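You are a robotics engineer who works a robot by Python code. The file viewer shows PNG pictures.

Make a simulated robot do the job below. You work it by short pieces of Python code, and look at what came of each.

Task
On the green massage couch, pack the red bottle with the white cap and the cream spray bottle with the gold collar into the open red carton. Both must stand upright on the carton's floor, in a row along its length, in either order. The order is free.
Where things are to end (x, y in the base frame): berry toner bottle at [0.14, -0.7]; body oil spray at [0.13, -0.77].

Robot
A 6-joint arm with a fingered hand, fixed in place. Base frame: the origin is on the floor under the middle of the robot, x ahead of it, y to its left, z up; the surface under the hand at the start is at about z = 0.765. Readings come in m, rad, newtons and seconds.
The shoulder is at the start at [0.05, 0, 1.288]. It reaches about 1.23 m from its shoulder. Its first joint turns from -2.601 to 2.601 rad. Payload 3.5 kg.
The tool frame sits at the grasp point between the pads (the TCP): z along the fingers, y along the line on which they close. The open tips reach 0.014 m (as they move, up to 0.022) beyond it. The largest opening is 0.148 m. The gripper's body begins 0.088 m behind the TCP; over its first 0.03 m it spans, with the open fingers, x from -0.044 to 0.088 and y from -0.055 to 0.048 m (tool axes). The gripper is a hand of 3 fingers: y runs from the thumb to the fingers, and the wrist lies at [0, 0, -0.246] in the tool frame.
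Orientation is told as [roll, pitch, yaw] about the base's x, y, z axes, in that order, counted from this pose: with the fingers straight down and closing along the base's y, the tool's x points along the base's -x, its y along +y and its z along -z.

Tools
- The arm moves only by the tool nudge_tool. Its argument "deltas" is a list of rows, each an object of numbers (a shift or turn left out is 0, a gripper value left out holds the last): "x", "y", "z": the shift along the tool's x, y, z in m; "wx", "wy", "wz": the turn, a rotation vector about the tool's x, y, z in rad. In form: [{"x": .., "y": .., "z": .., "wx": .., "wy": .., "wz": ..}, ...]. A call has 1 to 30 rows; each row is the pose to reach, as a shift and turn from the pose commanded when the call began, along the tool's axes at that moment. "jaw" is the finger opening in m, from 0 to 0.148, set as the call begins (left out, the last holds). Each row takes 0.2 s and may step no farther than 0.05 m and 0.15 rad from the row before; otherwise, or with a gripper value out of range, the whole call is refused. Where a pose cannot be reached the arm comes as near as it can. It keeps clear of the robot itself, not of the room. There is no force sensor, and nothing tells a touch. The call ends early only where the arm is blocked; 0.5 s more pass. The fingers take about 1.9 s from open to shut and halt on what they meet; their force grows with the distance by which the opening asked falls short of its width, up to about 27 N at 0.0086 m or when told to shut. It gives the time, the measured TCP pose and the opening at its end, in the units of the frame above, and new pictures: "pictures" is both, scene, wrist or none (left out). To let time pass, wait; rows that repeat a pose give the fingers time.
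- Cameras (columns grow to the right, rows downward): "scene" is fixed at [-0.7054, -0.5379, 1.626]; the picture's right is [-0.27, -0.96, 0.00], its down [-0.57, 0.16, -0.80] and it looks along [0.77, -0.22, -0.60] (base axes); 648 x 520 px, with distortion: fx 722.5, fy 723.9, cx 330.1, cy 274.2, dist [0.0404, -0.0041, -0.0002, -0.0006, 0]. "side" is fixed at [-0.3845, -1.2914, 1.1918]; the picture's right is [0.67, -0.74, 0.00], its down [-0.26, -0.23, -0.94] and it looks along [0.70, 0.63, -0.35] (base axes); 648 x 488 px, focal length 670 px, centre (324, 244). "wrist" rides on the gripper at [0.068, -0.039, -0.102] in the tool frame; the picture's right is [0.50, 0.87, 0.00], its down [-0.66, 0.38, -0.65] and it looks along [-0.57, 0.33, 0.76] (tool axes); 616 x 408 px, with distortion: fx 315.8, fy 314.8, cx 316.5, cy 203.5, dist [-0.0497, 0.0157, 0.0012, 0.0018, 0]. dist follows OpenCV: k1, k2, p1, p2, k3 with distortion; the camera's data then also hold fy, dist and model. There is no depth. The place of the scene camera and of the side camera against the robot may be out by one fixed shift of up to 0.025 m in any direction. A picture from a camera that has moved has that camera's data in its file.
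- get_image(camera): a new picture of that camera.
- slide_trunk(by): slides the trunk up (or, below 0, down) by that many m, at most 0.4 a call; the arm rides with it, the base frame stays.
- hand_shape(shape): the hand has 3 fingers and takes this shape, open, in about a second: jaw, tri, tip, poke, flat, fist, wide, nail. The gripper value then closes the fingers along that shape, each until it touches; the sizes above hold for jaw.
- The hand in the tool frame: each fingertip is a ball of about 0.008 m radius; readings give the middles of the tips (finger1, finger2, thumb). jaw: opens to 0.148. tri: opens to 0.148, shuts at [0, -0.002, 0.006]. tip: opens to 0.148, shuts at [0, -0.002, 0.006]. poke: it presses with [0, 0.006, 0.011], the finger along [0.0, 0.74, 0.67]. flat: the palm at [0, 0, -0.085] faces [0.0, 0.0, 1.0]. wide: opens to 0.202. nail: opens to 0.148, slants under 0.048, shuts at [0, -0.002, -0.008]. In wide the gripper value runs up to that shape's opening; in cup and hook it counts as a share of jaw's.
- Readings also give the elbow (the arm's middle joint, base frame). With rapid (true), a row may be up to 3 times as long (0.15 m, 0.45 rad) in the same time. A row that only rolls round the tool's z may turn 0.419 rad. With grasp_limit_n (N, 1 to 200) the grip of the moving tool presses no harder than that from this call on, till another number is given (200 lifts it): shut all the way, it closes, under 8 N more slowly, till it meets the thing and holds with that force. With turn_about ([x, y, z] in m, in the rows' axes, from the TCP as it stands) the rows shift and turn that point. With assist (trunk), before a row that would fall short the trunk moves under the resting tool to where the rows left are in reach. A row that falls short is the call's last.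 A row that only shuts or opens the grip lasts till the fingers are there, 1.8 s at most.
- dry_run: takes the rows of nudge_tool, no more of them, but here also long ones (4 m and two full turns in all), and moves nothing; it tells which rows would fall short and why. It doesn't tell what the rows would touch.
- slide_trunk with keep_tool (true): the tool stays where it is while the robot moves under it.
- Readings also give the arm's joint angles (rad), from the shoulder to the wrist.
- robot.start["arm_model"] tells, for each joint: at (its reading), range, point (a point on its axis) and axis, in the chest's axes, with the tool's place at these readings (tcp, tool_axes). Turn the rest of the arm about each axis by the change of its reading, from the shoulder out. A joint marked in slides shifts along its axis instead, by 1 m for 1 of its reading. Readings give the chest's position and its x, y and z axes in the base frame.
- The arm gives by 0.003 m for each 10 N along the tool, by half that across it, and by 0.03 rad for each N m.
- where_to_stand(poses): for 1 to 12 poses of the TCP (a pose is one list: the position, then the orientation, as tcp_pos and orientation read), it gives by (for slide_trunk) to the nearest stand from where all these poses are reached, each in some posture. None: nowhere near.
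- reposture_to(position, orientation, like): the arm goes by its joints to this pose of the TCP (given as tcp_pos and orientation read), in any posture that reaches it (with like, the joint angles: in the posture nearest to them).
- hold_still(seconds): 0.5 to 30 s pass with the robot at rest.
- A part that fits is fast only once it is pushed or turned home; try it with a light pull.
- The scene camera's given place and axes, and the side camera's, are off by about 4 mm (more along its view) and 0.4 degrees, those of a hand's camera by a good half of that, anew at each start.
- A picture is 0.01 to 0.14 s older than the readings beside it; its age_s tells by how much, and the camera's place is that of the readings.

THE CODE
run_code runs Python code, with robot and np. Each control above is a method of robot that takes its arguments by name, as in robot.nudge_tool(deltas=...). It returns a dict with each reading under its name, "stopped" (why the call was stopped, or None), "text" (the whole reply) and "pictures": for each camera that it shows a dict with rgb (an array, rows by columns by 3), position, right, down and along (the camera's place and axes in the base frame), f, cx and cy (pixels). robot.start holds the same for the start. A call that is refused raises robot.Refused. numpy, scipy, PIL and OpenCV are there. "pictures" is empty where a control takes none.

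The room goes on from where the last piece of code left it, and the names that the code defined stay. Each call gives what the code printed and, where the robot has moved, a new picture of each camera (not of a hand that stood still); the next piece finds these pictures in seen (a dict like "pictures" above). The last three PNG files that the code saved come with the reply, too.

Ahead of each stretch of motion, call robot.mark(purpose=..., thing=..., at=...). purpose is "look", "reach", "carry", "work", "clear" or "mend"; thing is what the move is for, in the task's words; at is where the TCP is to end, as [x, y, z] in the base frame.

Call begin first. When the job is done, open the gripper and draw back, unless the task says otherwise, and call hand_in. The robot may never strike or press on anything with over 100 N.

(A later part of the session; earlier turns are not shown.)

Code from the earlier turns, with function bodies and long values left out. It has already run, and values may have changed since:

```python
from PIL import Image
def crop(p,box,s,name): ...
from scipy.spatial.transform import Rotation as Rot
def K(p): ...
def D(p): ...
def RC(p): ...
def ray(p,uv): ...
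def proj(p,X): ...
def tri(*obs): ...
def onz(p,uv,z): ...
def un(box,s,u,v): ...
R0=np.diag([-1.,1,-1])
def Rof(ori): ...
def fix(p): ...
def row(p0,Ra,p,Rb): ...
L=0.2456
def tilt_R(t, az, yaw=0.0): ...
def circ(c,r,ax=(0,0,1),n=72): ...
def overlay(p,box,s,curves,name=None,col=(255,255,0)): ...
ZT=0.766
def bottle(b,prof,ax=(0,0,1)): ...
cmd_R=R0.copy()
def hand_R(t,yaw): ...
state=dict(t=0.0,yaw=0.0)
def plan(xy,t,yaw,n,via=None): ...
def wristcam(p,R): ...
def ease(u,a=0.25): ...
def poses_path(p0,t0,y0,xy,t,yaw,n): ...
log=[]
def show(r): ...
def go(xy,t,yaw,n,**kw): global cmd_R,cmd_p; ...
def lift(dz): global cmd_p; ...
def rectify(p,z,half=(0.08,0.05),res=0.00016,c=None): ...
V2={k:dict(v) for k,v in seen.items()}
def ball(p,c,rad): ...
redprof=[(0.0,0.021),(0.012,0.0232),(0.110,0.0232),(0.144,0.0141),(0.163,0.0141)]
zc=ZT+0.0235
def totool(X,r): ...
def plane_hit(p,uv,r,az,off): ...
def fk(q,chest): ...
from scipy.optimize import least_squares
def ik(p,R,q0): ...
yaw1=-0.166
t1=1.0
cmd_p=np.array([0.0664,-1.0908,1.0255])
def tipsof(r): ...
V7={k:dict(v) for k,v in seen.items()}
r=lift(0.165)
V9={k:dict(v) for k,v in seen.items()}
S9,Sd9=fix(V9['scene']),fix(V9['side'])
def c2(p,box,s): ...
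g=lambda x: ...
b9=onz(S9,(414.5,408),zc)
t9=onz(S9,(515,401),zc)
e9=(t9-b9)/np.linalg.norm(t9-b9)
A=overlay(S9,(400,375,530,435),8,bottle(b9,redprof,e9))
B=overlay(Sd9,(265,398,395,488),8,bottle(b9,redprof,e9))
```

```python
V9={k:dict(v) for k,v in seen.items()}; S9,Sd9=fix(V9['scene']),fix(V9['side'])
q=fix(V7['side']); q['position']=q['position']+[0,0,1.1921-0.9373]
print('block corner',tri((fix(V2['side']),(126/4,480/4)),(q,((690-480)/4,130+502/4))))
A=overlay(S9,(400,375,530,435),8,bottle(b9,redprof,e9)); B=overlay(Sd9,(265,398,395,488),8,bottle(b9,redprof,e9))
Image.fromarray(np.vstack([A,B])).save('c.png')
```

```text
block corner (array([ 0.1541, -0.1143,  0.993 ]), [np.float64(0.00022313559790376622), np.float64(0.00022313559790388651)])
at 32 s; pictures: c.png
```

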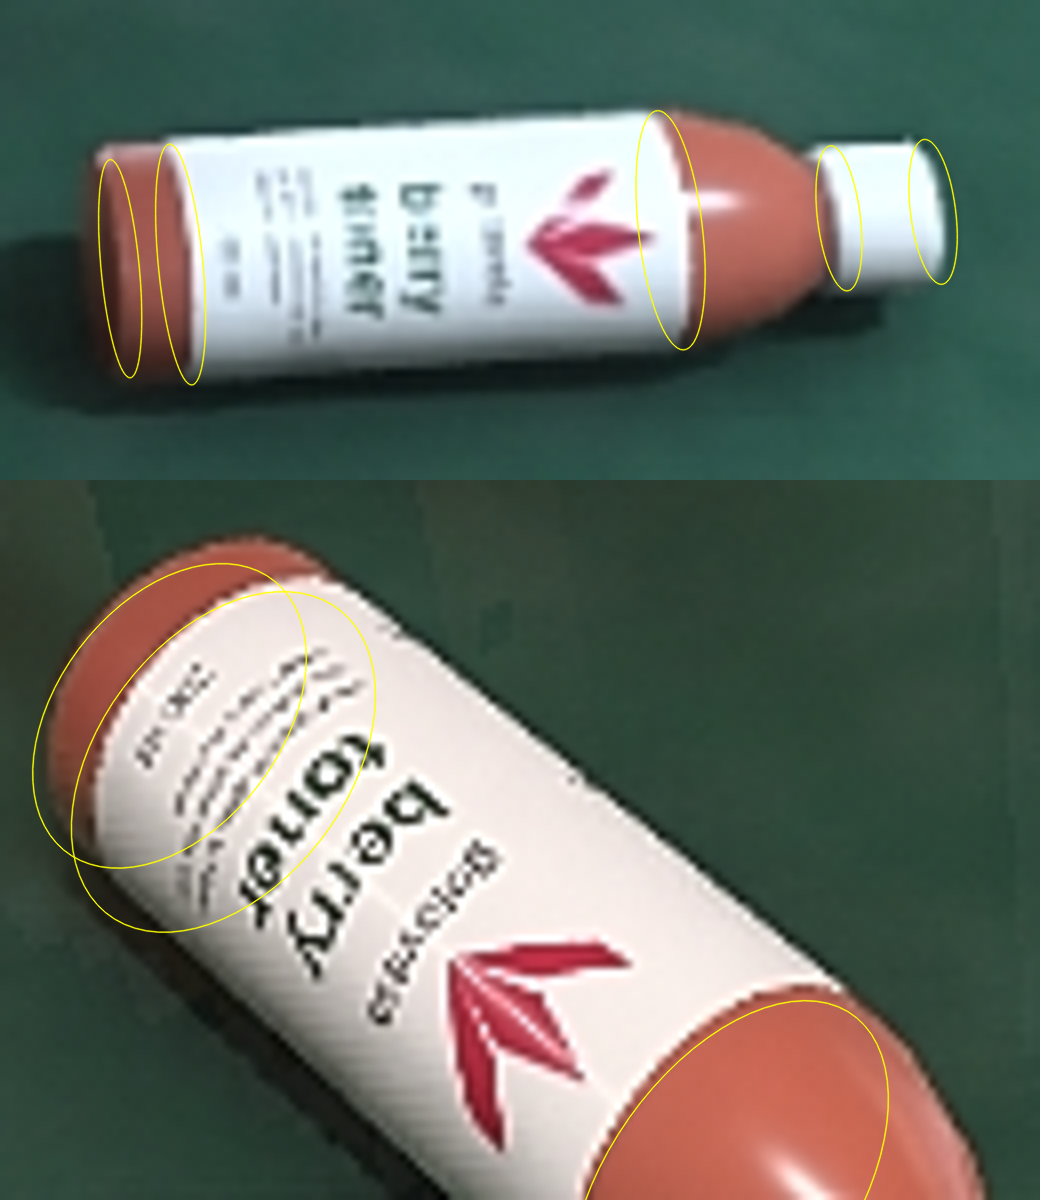

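```python
state['phi']=0.0
def hand_R(t,yaw,phi=0.0): return Rot.from_euler('z',yaw).as_matrix()@Rot.from_euler('x',-t).as_matrix()@R0@Rot.from_euler('z',phi).as_matrix()
def path(xy,t,yaw,phi,n,via=None):
    zw=cmd_p[2]+L*np.cos(state['t']); out=[]
    for k in range(1,n+1):
        s=ease(k/n); a=cmd_p[:2]; b=np.array(xy)
        q=a+(b-a)*s if via is None else (1-s)**2*a+2*s*(1-s)*np.array(via)+s*s*b
        tt,yy,pp=[state[k_]+(v-state[k_])*s for k_,v in (('t',t),('yaw',yaw),('phi',phi))]
        out.append((np.array([*q,zw-L*np.cos(tt)]),hand_R(tt,yy,pp)))
    return out
def dry(xy,t,yaw,phi,n,via=None):
    ps=path(xy,t,yaw,phi,n,via); print(robot.dry_run(deltas=[row(cmd_p,cmd_R,p,R) for p,R in ps])['text'])
    qs=[(cmd_p,cmd_R)]+ps
    print('max step',max(np.linalg.norm(a[0]-b[0]) for a,b in zip(qs,qs[1:])),max(Rot.from_matrix(a[1].T@b[1]).magnitude() for a,b in zip(qs,qs[1:])))
    return ps
def go(xy,t,yaw,phi,n,via=None,**kw):
    global cmd_p,cmd_R
    ps=path(xy,t,yaw,phi,n,via)
    r=robot.nudge_tool(deltas=[row(cmd_p,cmd_R,p,R) for p,R in ps],**kw)
    cmd_p,cmd_R=ps[-1]; state.update(t=t,yaw=yaw,phi=phi); show(r); log.append(r)
    print('cmd',cmd_p,'err',np.array(r['tcp_pos'])-cmd_p,Rot.from_matrix(Rof(r['orientation'])@cmd_R.T).as_rotvec())
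    if r['stopped']: print(r['text'])
    return r
yaw2=-0.19; e=np.array([np.sin(yaw2),-np.cos(yaw2),0]); base=np.array([0.024,-0.8665,zc])
t2=-0.105; phi2=1.5*np.pi; R2=hand_R(t2,yaw2,phi2); print(R2)
C=base+e*0.079+R2[:,1]*0.0105; C[2]=ZT+0.0195; p2=C-0.006*R2[:,2]; print(p2)
ps=dry(p2[:2],t2,yaw2,phi2,20)
q=np.array([1.564,0.14,-0.288,-0.595,-2.796,1.1])
for p,R in ps[1::2]: q=ik(p,R,q); print(q,p)
```

```text
[[-0.1878 -0.982   0.0198]
 [-0.9766  0.1889  0.1029]
 [-0.1048 -0.     -0.9945]]
[-0.0013 -0.9427  0.7915]
would fall short: row 13 (row 13: the arm can't take that pose from this posture; short by 0.007 m and 5.69 rad; another posture of the arm reaches the last pose; with assist the robot looks for a place from which the rows are in reach)
fingertips at the last pose, as now bent (base frame): [[-0.032, -0.975, 0.85], [-0.016, -0.899, 0.858], [0.042, -0.95, 0.854]]
max step 0.012828132036038347 0.3228693927347917
[ 1.564   0.1429 -0.2728 -0.6269 -2.6831  1.1036] [ 0.0175 -0.9255  0.965 ]
[ 1.5694  0.15   -0.2229 -0.7098 -2.3484  1.1036] [ 0.0159 -0.9269  0.9476]
[ 1.5782  0.1628 -0.1621 -0.8433 -1.8007  1.1036] [ 0.0135 -0.9291  0.9227]
[ 1.5877  0.178  -0.1142 -0.9858 -1.2087  1.1036] [ 0.0109 -0.9315  0.9003]
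[ 1.5971  0.1946 -0.077  -1.1296 -0.6064  1.1036] [ 0.0083 -0.9339  0.8823]
[ 1.6062  0.2125 -0.0471 -1.2743  0.0031  1.1036] [ 0.0057 -0.9362  0.8691]
[ 1.6149  0.2312 -0.0222 -1.4196  0.6179  1.1037] [ 0.0032 -0.9386  0.861 ]
[ 1.6226  0.2493 -0.0017 -1.5581  1.2059  1.1037] [ 0.0007 -0.9408  0.8581]
[ 1.6273  0.2608  0.0101 -1.6457  1.5789  1.1037] [-0.0008 -0.9422  0.8588]
[ 1.6288  0.2646  0.0139 -1.6749  1.7035  1.1036] [-0.0013 -0.9427  0.8595]
at 32 s; pictures: scene, wrist, side
```

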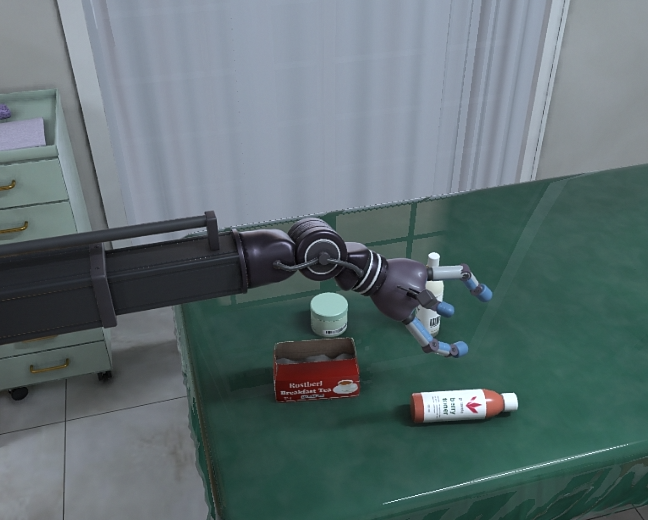

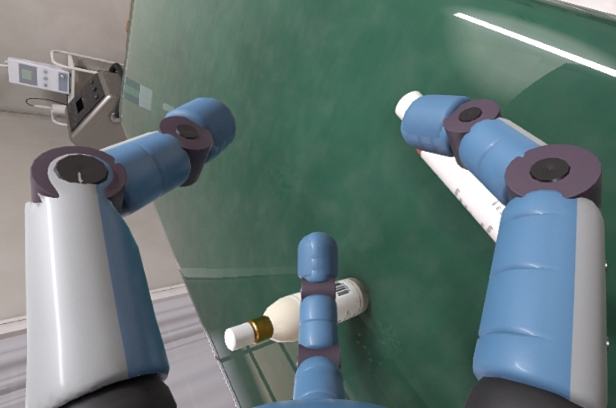

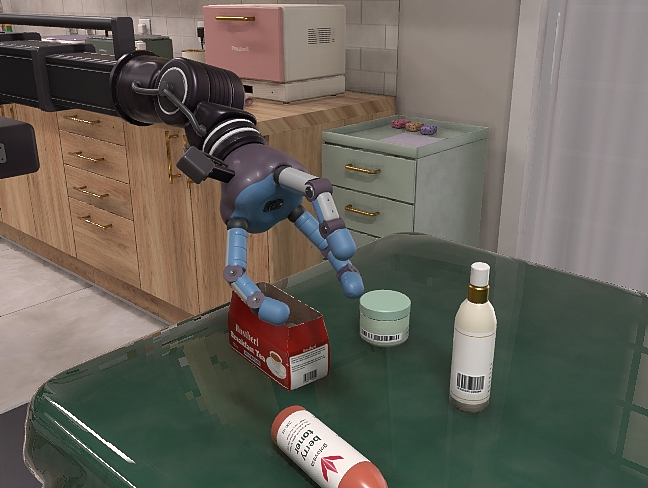

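```python
def mkrows(ps):
    rows=[]; prev=np.zeros(3)
    for p,R in ps:
        d=row(cmd_p,cmd_R,p,R); w=np.array([d['wx'],d['wy'],d['wz']]); m=np.linalg.norm(w)
        if m>1e-6:
            w2=w*(1-2*np.pi/m)
            if np.linalg.norm(w2-prev)<np.linalg.norm(w-prev): w=w2
        d.update(wx=float(w[0]),wy=float(w[1]),wz=float(w[2])); prev=w; rows.append(d)
    return rows
def dry(xy,t,yaw,phi,n,via=None):
    ps=path(xy,t,yaw,phi,n,via); rows=mkrows(ps); print(robot.dry_run(deltas=rows)['text'])
    w=np.array([[0]*6]+[[d[k] for k in ('x','y','z','wx','wy','wz')] for d in rows]); dw=np.diff(w,axis=0)
    print('max step',np.linalg.norm(dw[:,:3],axis=1).max(),np.linalg.norm(dw[:,3:],axis=1).max()); return ps
def go(xy,t,yaw,phi,n,via=None,**kw):
    global cmd_p,cmd_R
    ps=path(xy,t,yaw,phi,n,via)
    r=robot.nudge_tool(deltas=mkrows(ps),**kw)
    cmd_p,cmd_R=ps[-1]; state.update(t=t,yaw=yaw,phi=phi); show(r); log.append(r)
    print('cmd',cmd_p,'err',np.array(r['tcp_pos'])-cmd_p,Rot.from_matrix(Rof(r['orientation'])@cmd_R.T).as_rotvec())
    if r['stopped']: print(r['text'])
    return r
ps=dry(p2[:2],t2,yaw2,phi2,24)
```

```text
every row is in reach
fingertips at the last pose, as now bent (base frame): [[-0.032, -0.975, 0.85], [-0.016, -0.899, 0.858], [0.042, -0.95, 0.854]]
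max step 0.010755880361697384 0.3752661346626152
at 32 s; pictures: scene, wrist, side
```

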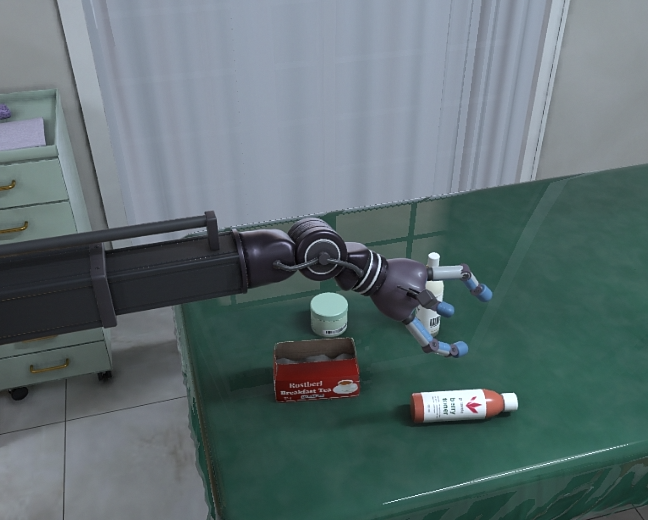

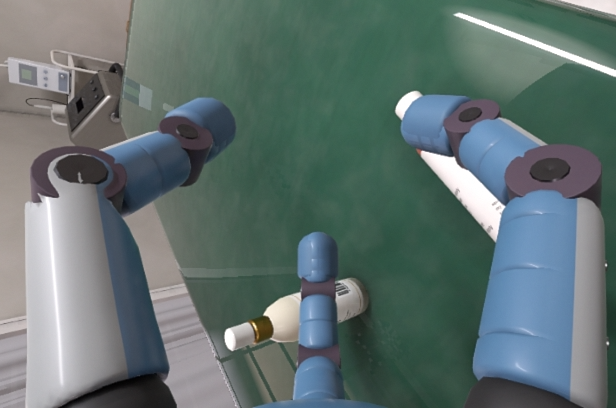

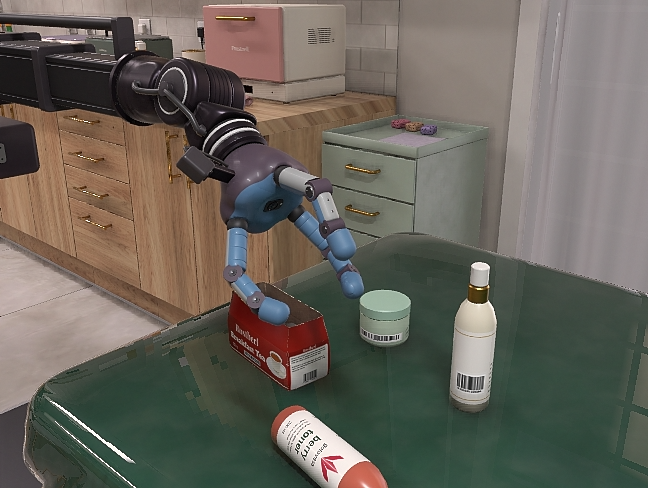

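```python
robot.mark(purpose="mend",thing="red bottle with the white cap",at=[float(v) for v in p2])
r=go(p2[:2],t2,yaw2,phi2,24,jaw=0.102,rapid=True)
```

```text
{'stopped': None, 'time': 37.1, 'tcp_pos': [-0.0028, -0.9416, 0.8599], 'orientation': [0.004, -0.106, 1.383], 'gripper_width': 0.1004, 'fingertips': [[0.0508, 0.0308, 0.0063], [-0.0516, 0.0293, 0.0058], [0.0005, -0.0595, 0.006]], 'joint angles': [1.63, 0.0, 0.264, 0.264, 0.01, -1.676, 1.702], 'chest position': [-0.0008, 0.0001, 1.1032]}
cmd [-0.0013 -0.9427  0.8595] err [-0.0015  0.0011  0.0004] [0.0017 0.0037 0.0026]
at 37 s; pictures: scene, wrist, side
```

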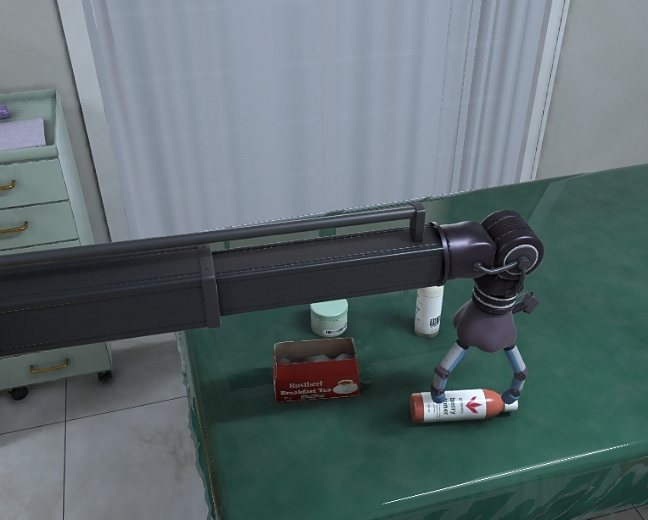

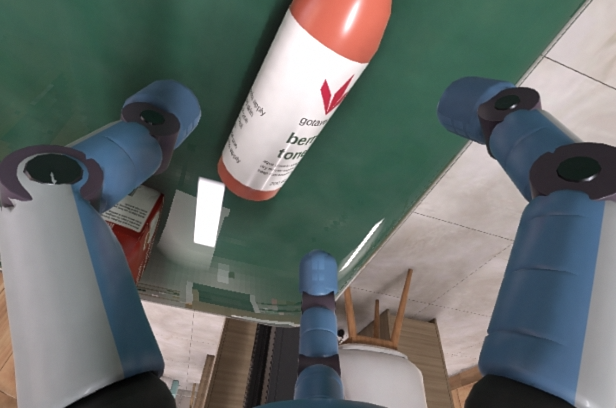

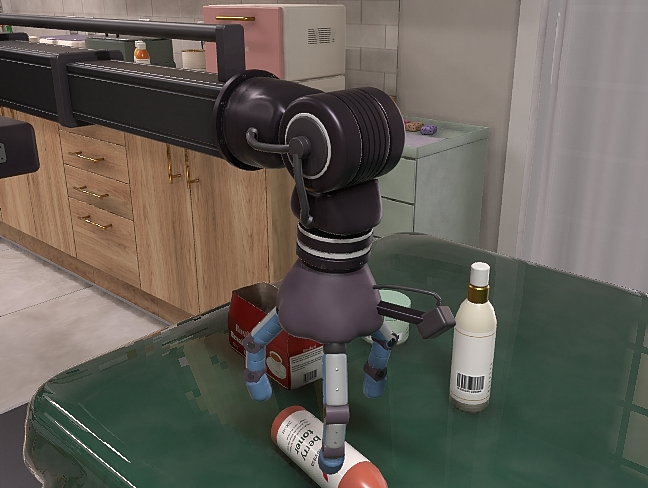

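```python
V10={k:dict(v) for k,v in seen.items()}; r10=r; W10=V10['wrist']
tips=tipsof(r); n=np.cross([0,0,1],e); print('lateral',(tips-base)@n,'axial',(tips-base)@e,'z',tips[:,2]-ZT)
_=overlay(W10,(200,0,410,210),5,bottle(base,redprof,e),'a.png')
```

```text
lateral [-0.0428 -0.0416  0.0473] axial [0.1287 0.027  0.0785] z [0.0824 0.0937 0.0876]
at 37 s; pictures: a.png
```

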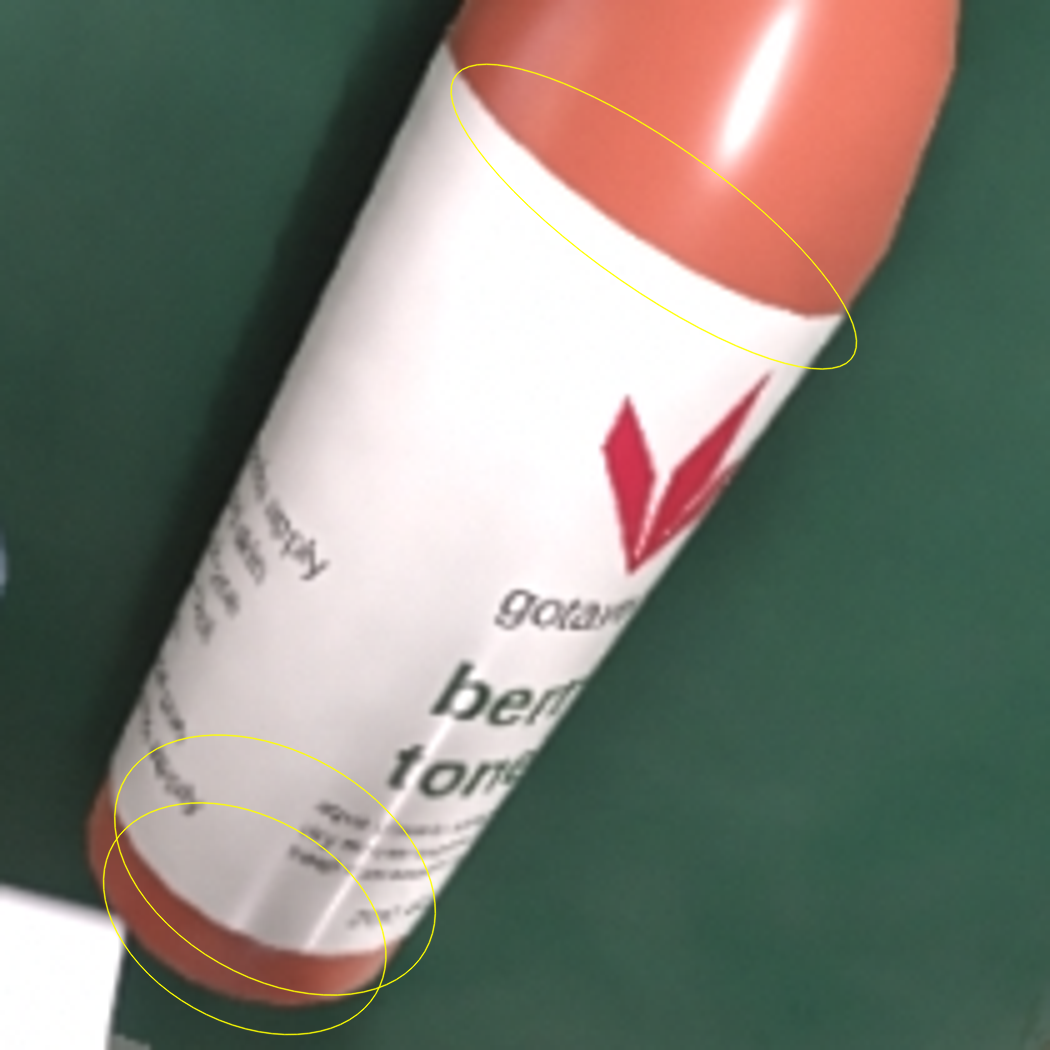

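```python
def raydist(p,uv,b,ax):
    o,d=ray(p,uv); m=np.cross(d,ax); m/=np.linalg.norm(m); return abs((o-b)@m)
pts=[un((200,0),5,*q) for q in [(445,40),(350,235),(260,435),(110,785),(845,315),(640,610),(430,905)]]
def f(x):
    ax=np.array([np.sin(x[1]),-np.cos(x[1]),0]); b=base+n*x[0]
    return [raydist(W10,uv,b,ax)-x[2] for uv in pts]
s=least_squares(f,[0,yaw2,0.0235]); print(s.x,s.fun)
print('lateral at grasp',s.x[0]+0.079*(s.x[1]-yaw2))
e2=np.array([np.sin(s.x[1]),-np.cos(s.x[1]),0]); b2=base+n*s.x[0]
print('label end',(onz(W10,un((200,0),5,445,40),zc)-b2)@e2,(onz(W10,un((200,0),5,845,315),zc)-b2)@e2)
```

```text
[ 0.0023 -0.185   0.0227] [-0.0001  0.0003  0.0003 -0.0004  0.0002  0.0002 -0.0004]
lateral at grasp 0.0026509176717691096
label end 0.11283024377291798 0.11096858865025835
at 37 s; pictures: none, as the robot has not moved
```

```python
xy=cmd_p[:2]+n[:2]*0.004+e[:2]*0.002
r=go(xy,t2,-0.186,phi2,2)
r=lift(0.7905-cmd_p[2])
r=robot.nudge_tool(deltas=[{'x':0.0}],jaw=0.0,grasp_limit_n=24); show(r)
base=b2+e2*0.002; e=e2; n=np.cross([0,0,1],e)
tips=tipsof(r); print('lateral',(tips-base)@n,'axial',(tips-base)@e,'z',tips[:,2]-ZT)
```

```text
{'stopped': None, 'time': 37.9, 'tcp_pos': [0.0009, -0.9434, 0.8583], 'orientation': [0.004, -0.106, 1.383], 'gripper_width': 0.1004, 'fingertips': [[0.0508, 0.0308, 0.0063], [-0.0516, 0.0293, 0.0058], [0.0005, -0.0595, 0.006]], 'joint angles': [1.625, 0.0, 0.265, 0.265, 0.01, -1.674, 1.705], 'chest position': [-0.0007, 0.0001, 1.1032]}
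cmd [ 0.0022 -0.9454  0.8595] err [-0.0013  0.002  -0.0012] [ 0.0017  0.0037 -0.0014]
{'stopped': None, 'time': 39.2, 'tcp_pos': [0.001, -0.9444, 0.7904], 'orientation': [0.004, -0.106, 1.383], 'gripper_width': 0.1004, 'fingertips': [[0.0508, 0.0308, 0.0063], [-0.0516, 0.0293, 0.0058], [0.0005, -0.0595, 0.006]], 'joint angles': [1.625, 0.0, 0.265, 0.265, 0.01, -1.674, 1.705], 'chest position': [-0.0, -0.0003, 1.0343]}
cmd [ 0.0022 -0.9454  0.7905]
{'stopped': None, 'time': 41.6, 'tcp_pos': [0.0009, -0.9444, 0.7904], 'orientation': [0.004, -0.106, 1.383], 'gripper_width': 0.0563, 'fingertips': [[0.0238, 0.0166, 0.0054], [-0.0274, 0.0161, 0.0042], [0.0004, -0.0393, 0.0058]], 'joint angles': [1.625, 0.0, 0.265, 0.265, 0.01, -1.674, 1.705], 'chest position': [-0.0, -0.0005, 1.0344]}
lateral [-0.0273 -0.0267  0.0286] axial [0.1019 0.0511 0.0787] z [0.0166 0.0232 0.0184]
at 42 s; pictures: scene, wrist, side
```

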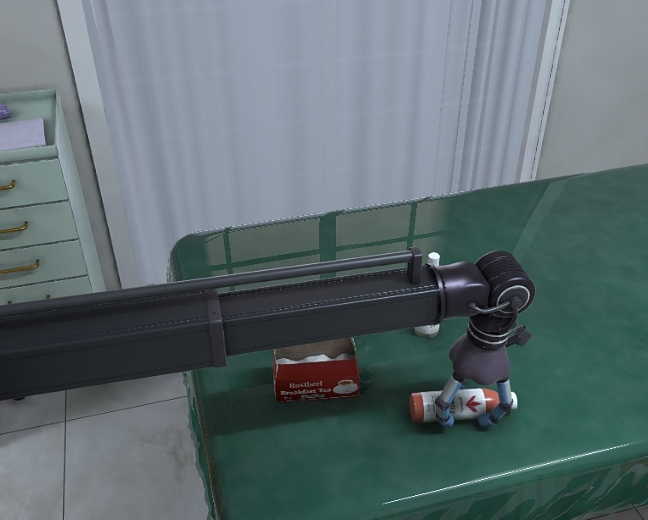

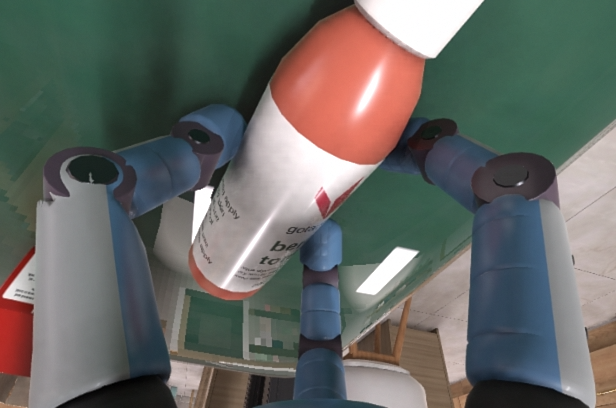

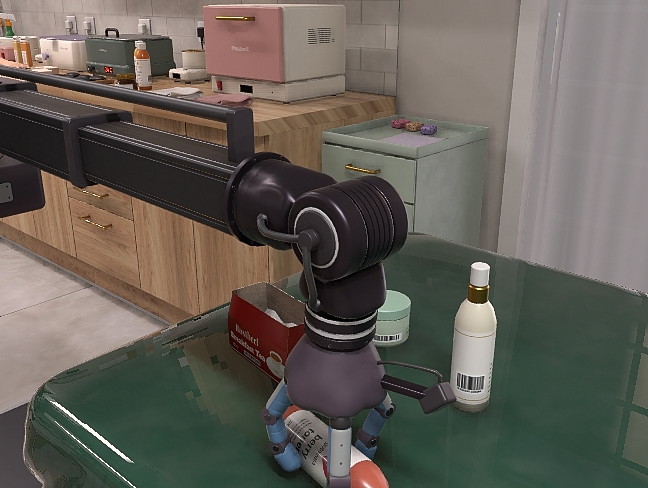

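```python
V11={k:dict(v) for k,v in seen.items()}; r11=r
robot.mark(purpose="mend",thing="red bottle with the white cap",at=[0.02,-0.93,0.85])
r=lift(0.045)
```

```text
{'stopped': None, 'time': 42.7, 'tcp_pos': [0.0018, -0.9446, 0.8355], 'orientation': [0.004, -0.104, 1.383], 'gripper_width': 0.0491, 'fingertips': [[0.0064, 0.0139, -0.0013], [-0.0091, 0.0138, -0.0016], [-0.0004, -0.0395, 0.0062]], 'joint angles': [1.625, 0.0, 0.265, 0.265, 0.01, -1.674, 1.705], 'chest position': [-0.0007, -0.0002, 1.0821]}
cmd [ 0.0022 -0.9454  0.8355]
at 43 s; pictures: scene, wrist, side
```

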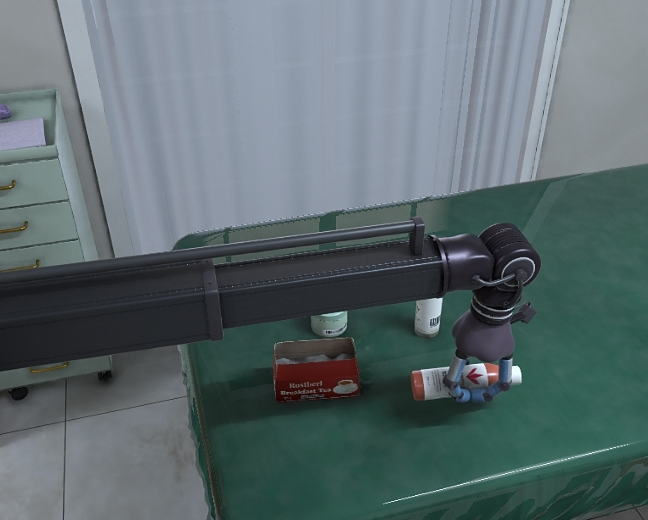

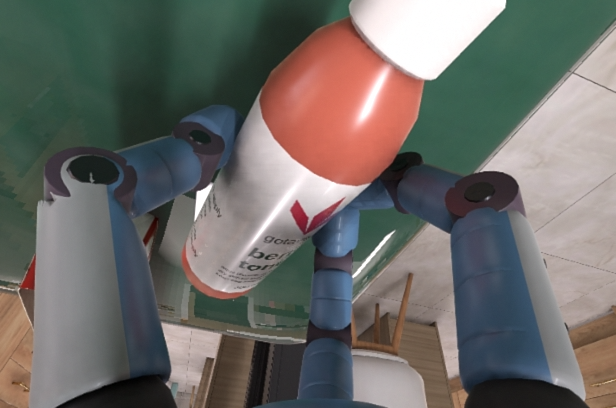

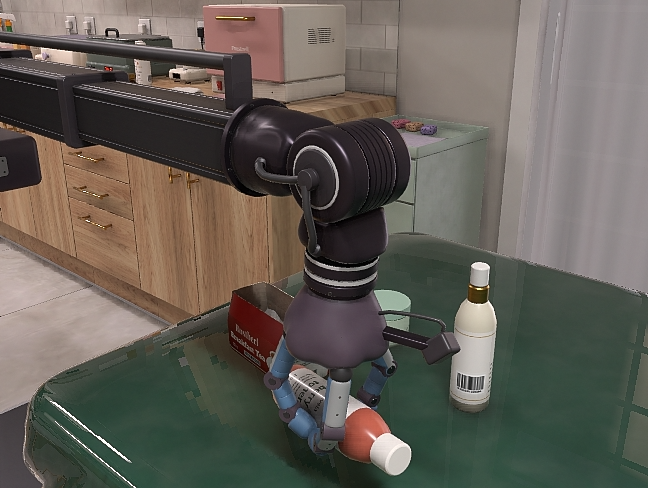

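```python
V12={k:dict(v) for k,v in seen.items()}; r12=r
crop(V12['wrist'],(160,0,520,310),3,'a.png'); crop(V12['side'],(255,335,425,485),6,'b.png'); crop(V12['scene'],(400,340,535,420),8,'c.png')
```

```text
at 43 s; pictures: a.png, b.png, c.png
```

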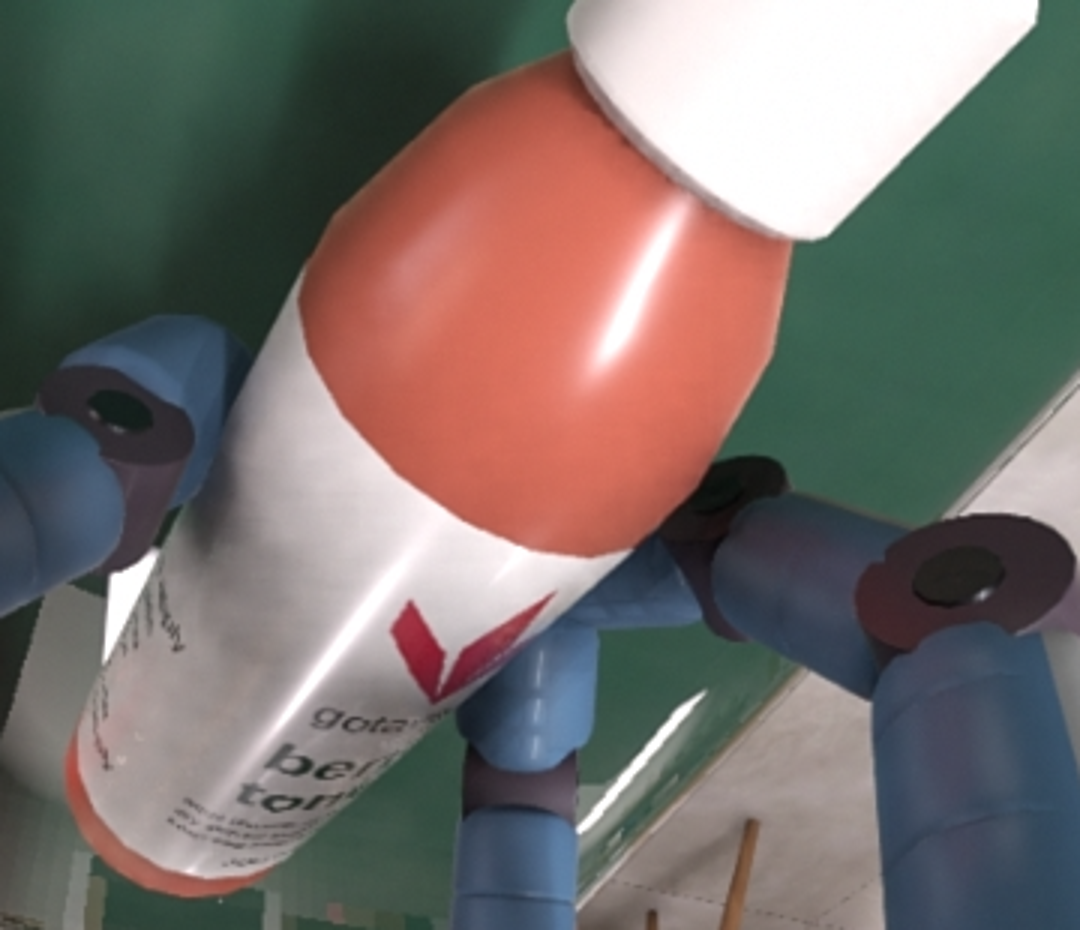

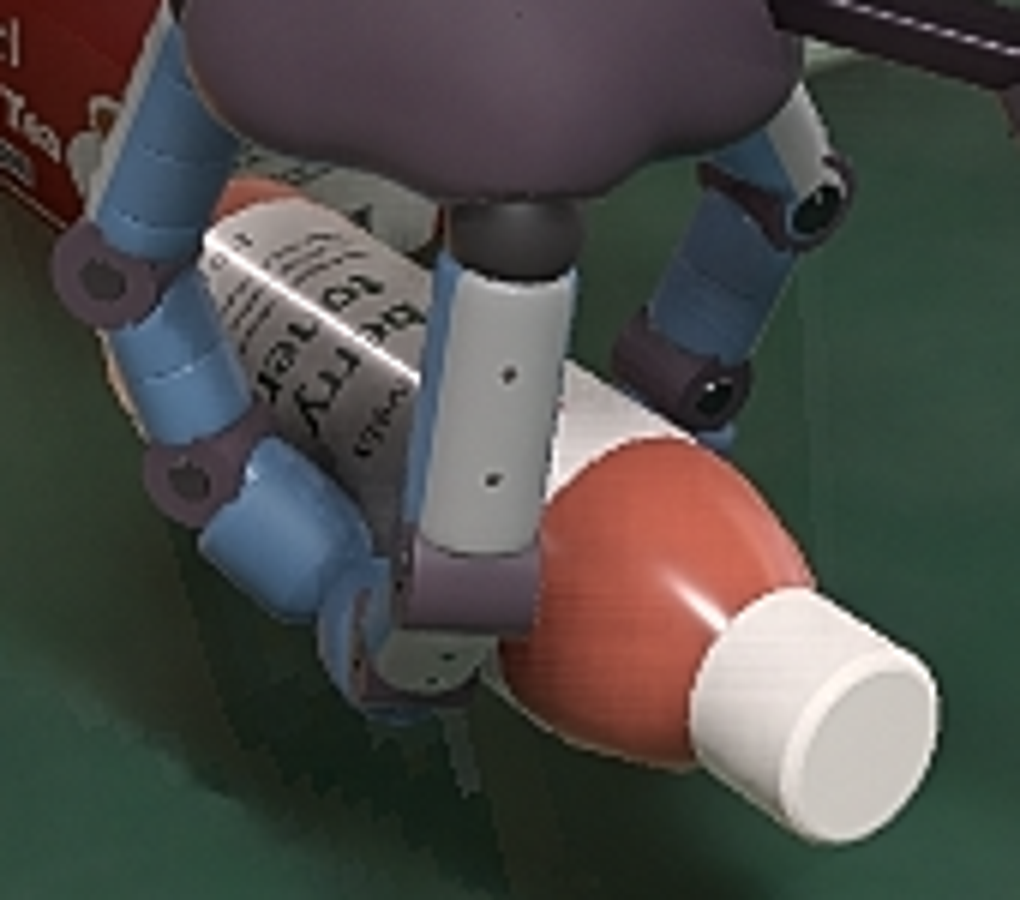

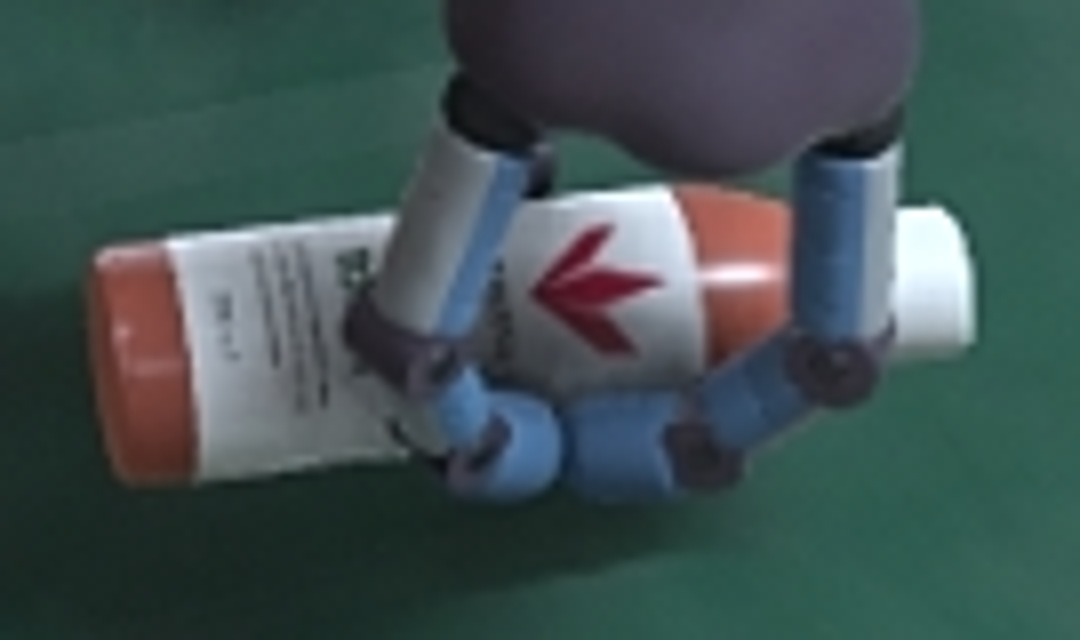

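```python
RB=0.0231
def fit_axis(edge,marks,b0,ax0):
    # edge: (cam,uv,radius,weight); marks: (cam,uv,h,weight) centre points on the axis
    ax0=np.array(ax0,float); u=np.cross(ax0,[1,0.1,0]); u/=np.linalg.norm(u); v=np.cross(ax0,u)
    def un_(x):
        a=ax0+u*x[3]+v*x[4]; return b0+x[:3],a/np.linalg.norm(a)
    def f(x):
        b,a=un_(x); res=[(raydist(p,uv,b,a)-R)*w for p,uv,R,w in edge]
        for p,uv,h,w in marks:
            o,d=ray(p,uv); res+=list(np.cross(b+a*h-o,d)*w)
        return np.array(res+list(x[:3]*1e-3))
    s=least_squares(f,np.zeros(5)); print('res mm',np.round(s.fun[:-3]*1000,1)); return un_(s.x)
W12=V12['wrist']; S12,Sd12=fix(V12['scene']),fix(V12['side'])
ed=[(W12,un((160,0),3,*q),RB,1) for q in [(303,267),(225,430),(160,560),(78,722),(632,553),(500,668),(400,760),(275,868)]]
ed+=[(S12,un((400,340),8,*q),RB,.5) for q in [(170,238),(390,215),(670,185),(200,482),(400,458)]]
mk=[(Sd12,un((255,335),6,866,752),0.1635,.5),(S12,un((400,340),8,952,277),0.1635,.5)]
b12,a12=fit_axis(ed,mk,base+[0,0,0.05],e); print(b12,a12)
Rm=Rof(r['orientation']); bt=totool(b12,r); at=Rm.T@a12; print('tool',bt,at)
for t in np.array(r['fingertips']):
    d=t-bt; h=d@at; print(round(h,4),d-at*h,round(np.linalg.norm(d-at*h),4))
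overlay(W12,(160,0,520,310),3,bottle(b12,redprof,a12),'a.png'); _=overlay(Sd12,(255,335,425,485),6,bottle(b12,redprof,a12),'b.png')
```

```text
res mm [ 0.8  0.3  0.2  0.3  0.3  0.1  0.5  0.2 -0.1 -0.3 -0.4  0.3  0.2  0.4
 -0.1  0.3 -0.1  0.5 -0.4]
[ 0.0306 -0.866   0.8316] [-0.2039 -0.9753  0.0855]
tool [-0.0817 -0.0137  0.0124] [ 0.9819  0.019  -0.1883]
0.0897 [0.0001 0.0259 0.0031] 0.0261
0.0745 [-0.0005  0.0261 -0.    ] 0.0261
0.0806 [ 0.0022 -0.0274  0.0089] 0.0289
at 43 s; pictures: a.png, b.png
```

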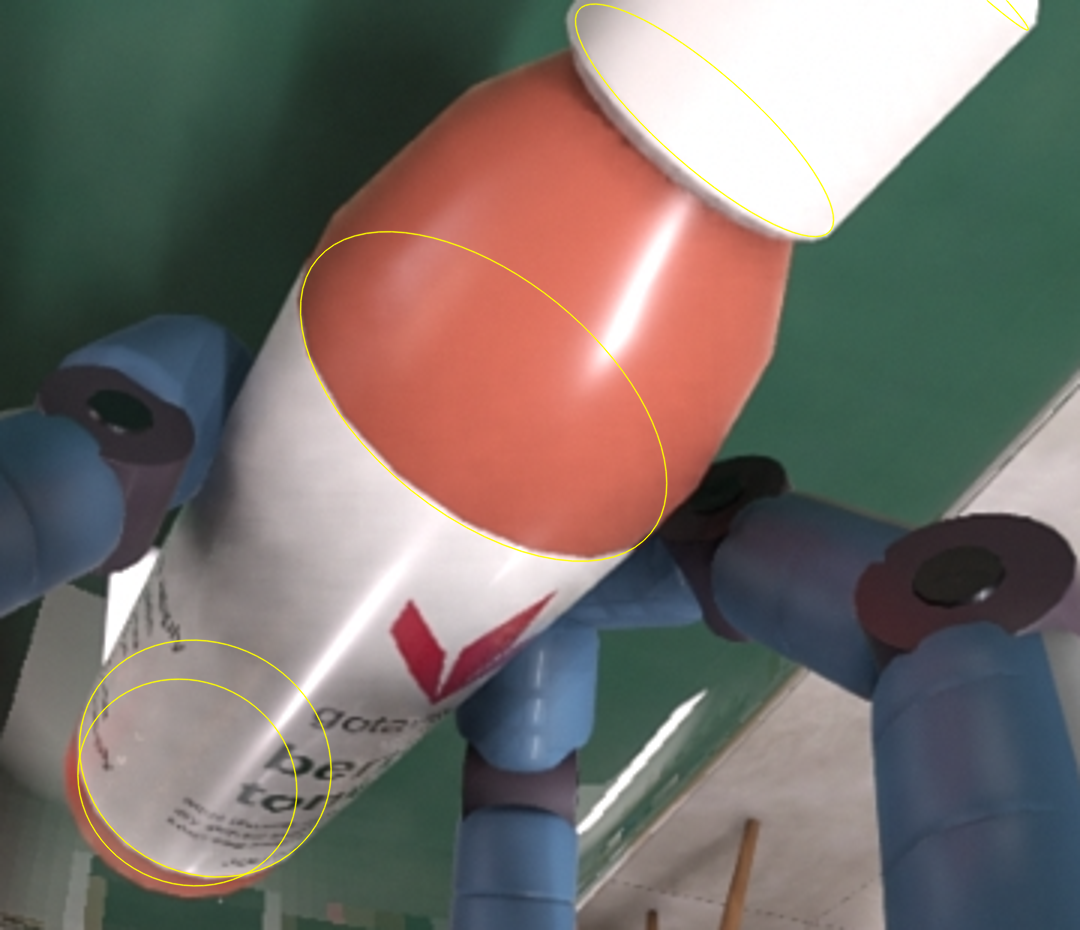

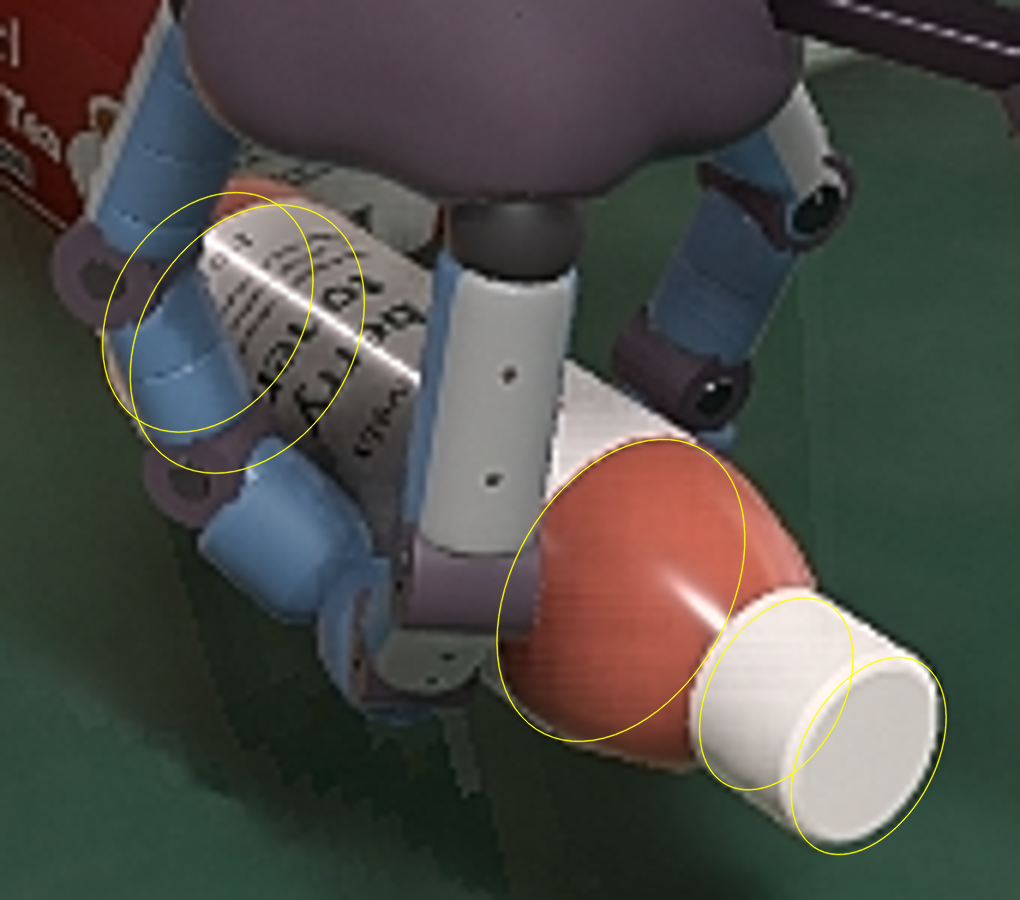

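```python
ps=dry((0.008,-0.935),1.35,-0.045,phi2,17)
print([round(float((p+R@bt)[2]-RB*np.sqrt(1-(R@at)[2]**2)-ZT),3) for p,R in ps])
print(ps[-1][1]@at)
```

```text
every row is in reach
fingertips at the last pose, as now bent (base frame): [[-0.007, -0.933, 1.033], [-0.006, -0.93, 1.017], [0.046, -0.941, 1.024]]
max step 0.024522614640601906 0.11466765050322415
[0.041, 0.037, 0.032, 0.026, 0.023, 0.023, 0.027, 0.035, 0.047, 0.062, 0.08, 0.101, 0.125, 0.147, 0.163, 0.173, 0.177]
[-0.0204 -0.0304  0.9993]
at 43 s; pictures: scene, wrist, side
```

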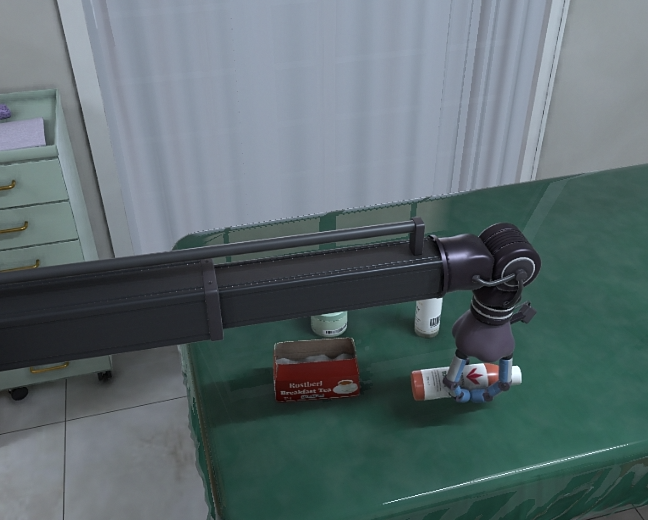

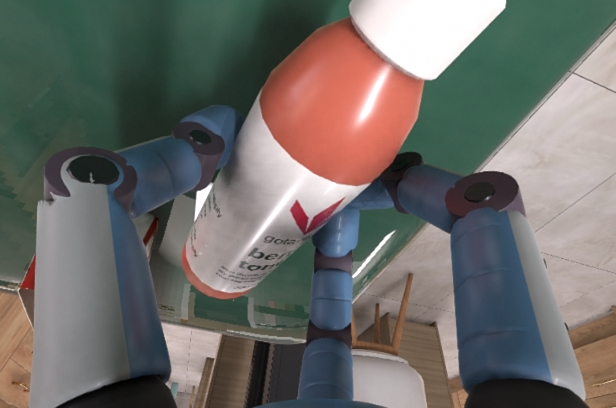

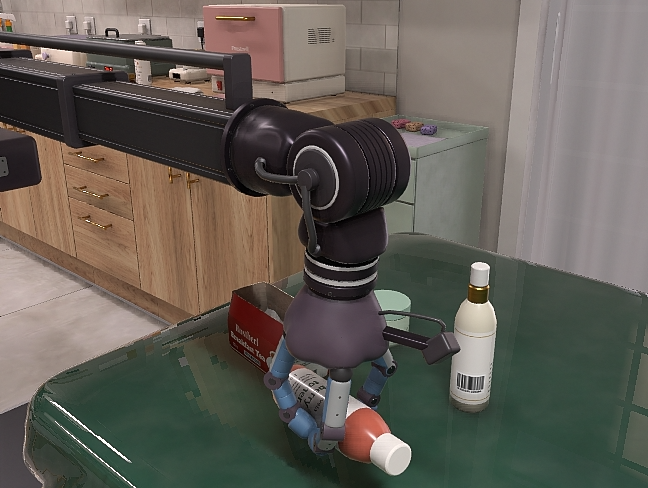

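```python
r=go((0.008,-0.935),1.35,-0.045,phi2,17)
if r['stopped'] is None and r['gripper_width']>0.035: r=lift(-0.14)
```

```text
{'stopped': None, 'time': 46.7, 'tcp_pos': [0.0061, -0.9324, 1.0268], 'orientation': [-0.003, 1.351, 1.521], 'gripper_width': 0.0491, 'fingertips': [[0.007, 0.0132, -0.0014], [-0.0094, 0.013, -0.001], [0.0002, -0.0403, 0.007]], 'joint angles': [1.616, 0.0, 0.127, 0.127, -0.007, -0.218, 1.58], 'chest position': [0.0, -0.0003, 1.0794]}
cmd [ 0.008 -0.935  1.026] err [-0.0019  0.0026  0.0008] [-0.001  -0.0006 -0.0019]
{'stopped': None, 'time': 48.9, 'tcp_pos': [0.0049, -0.9331, 0.8864], 'orientation': [0.001, 1.352, 1.523], 'gripper_width': 0.0488, 'fingertips': [[0.0054, 0.0133, -0.0014], [-0.0094, 0.013, -0.001], [-0.0002, -0.0385, 0.006]], 'joint angles': [1.616, 0.0, 0.127, 0.127, -0.007, -0.22, 1.578], 'chest position': [-0.001, -0.0007, 0.9405]}
cmd [ 0.008 -0.935  0.886]
at 49 s; pictures: scene, wrist, side
```

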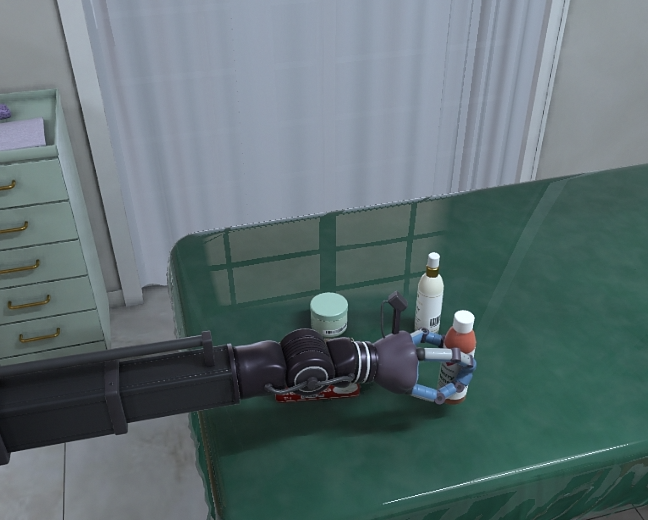

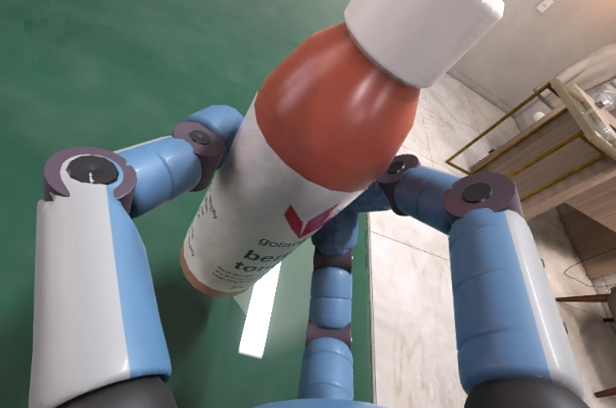

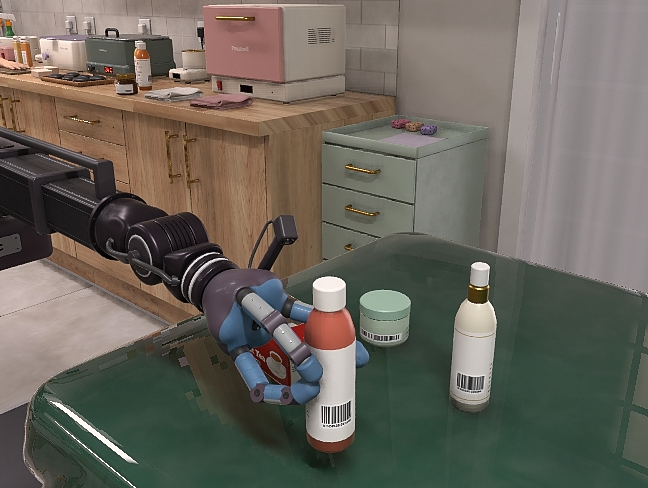

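```python
V13={k:dict(v) for k,v in seen.items()}; r13=r
W13=V13['wrist']; S13,Sd13=fix(V13['scene']),fix(V13['side'])
Rm=Rof(r['orientation']); b13=np.array(r['tcp_pos'])+Rm@bt; a13=Rm@at; print(b13,a13)
overlay(W13,(160,0,520,310),3,bottle(b13,redprof,a13),'a.png'); overlay(Sd13,(280,270,385,460),6,bottle(b13,redprof,a13),'b.png'); _=overlay(S13,(420,300,495,412),9,bottle(b13,redprof,a13),'c.png')
```

```text
[ 0.0188 -0.9282  0.8039] [-0.0202 -0.0283  0.9994]
at 49 s; pictures: a.png, b.png, c.png
```

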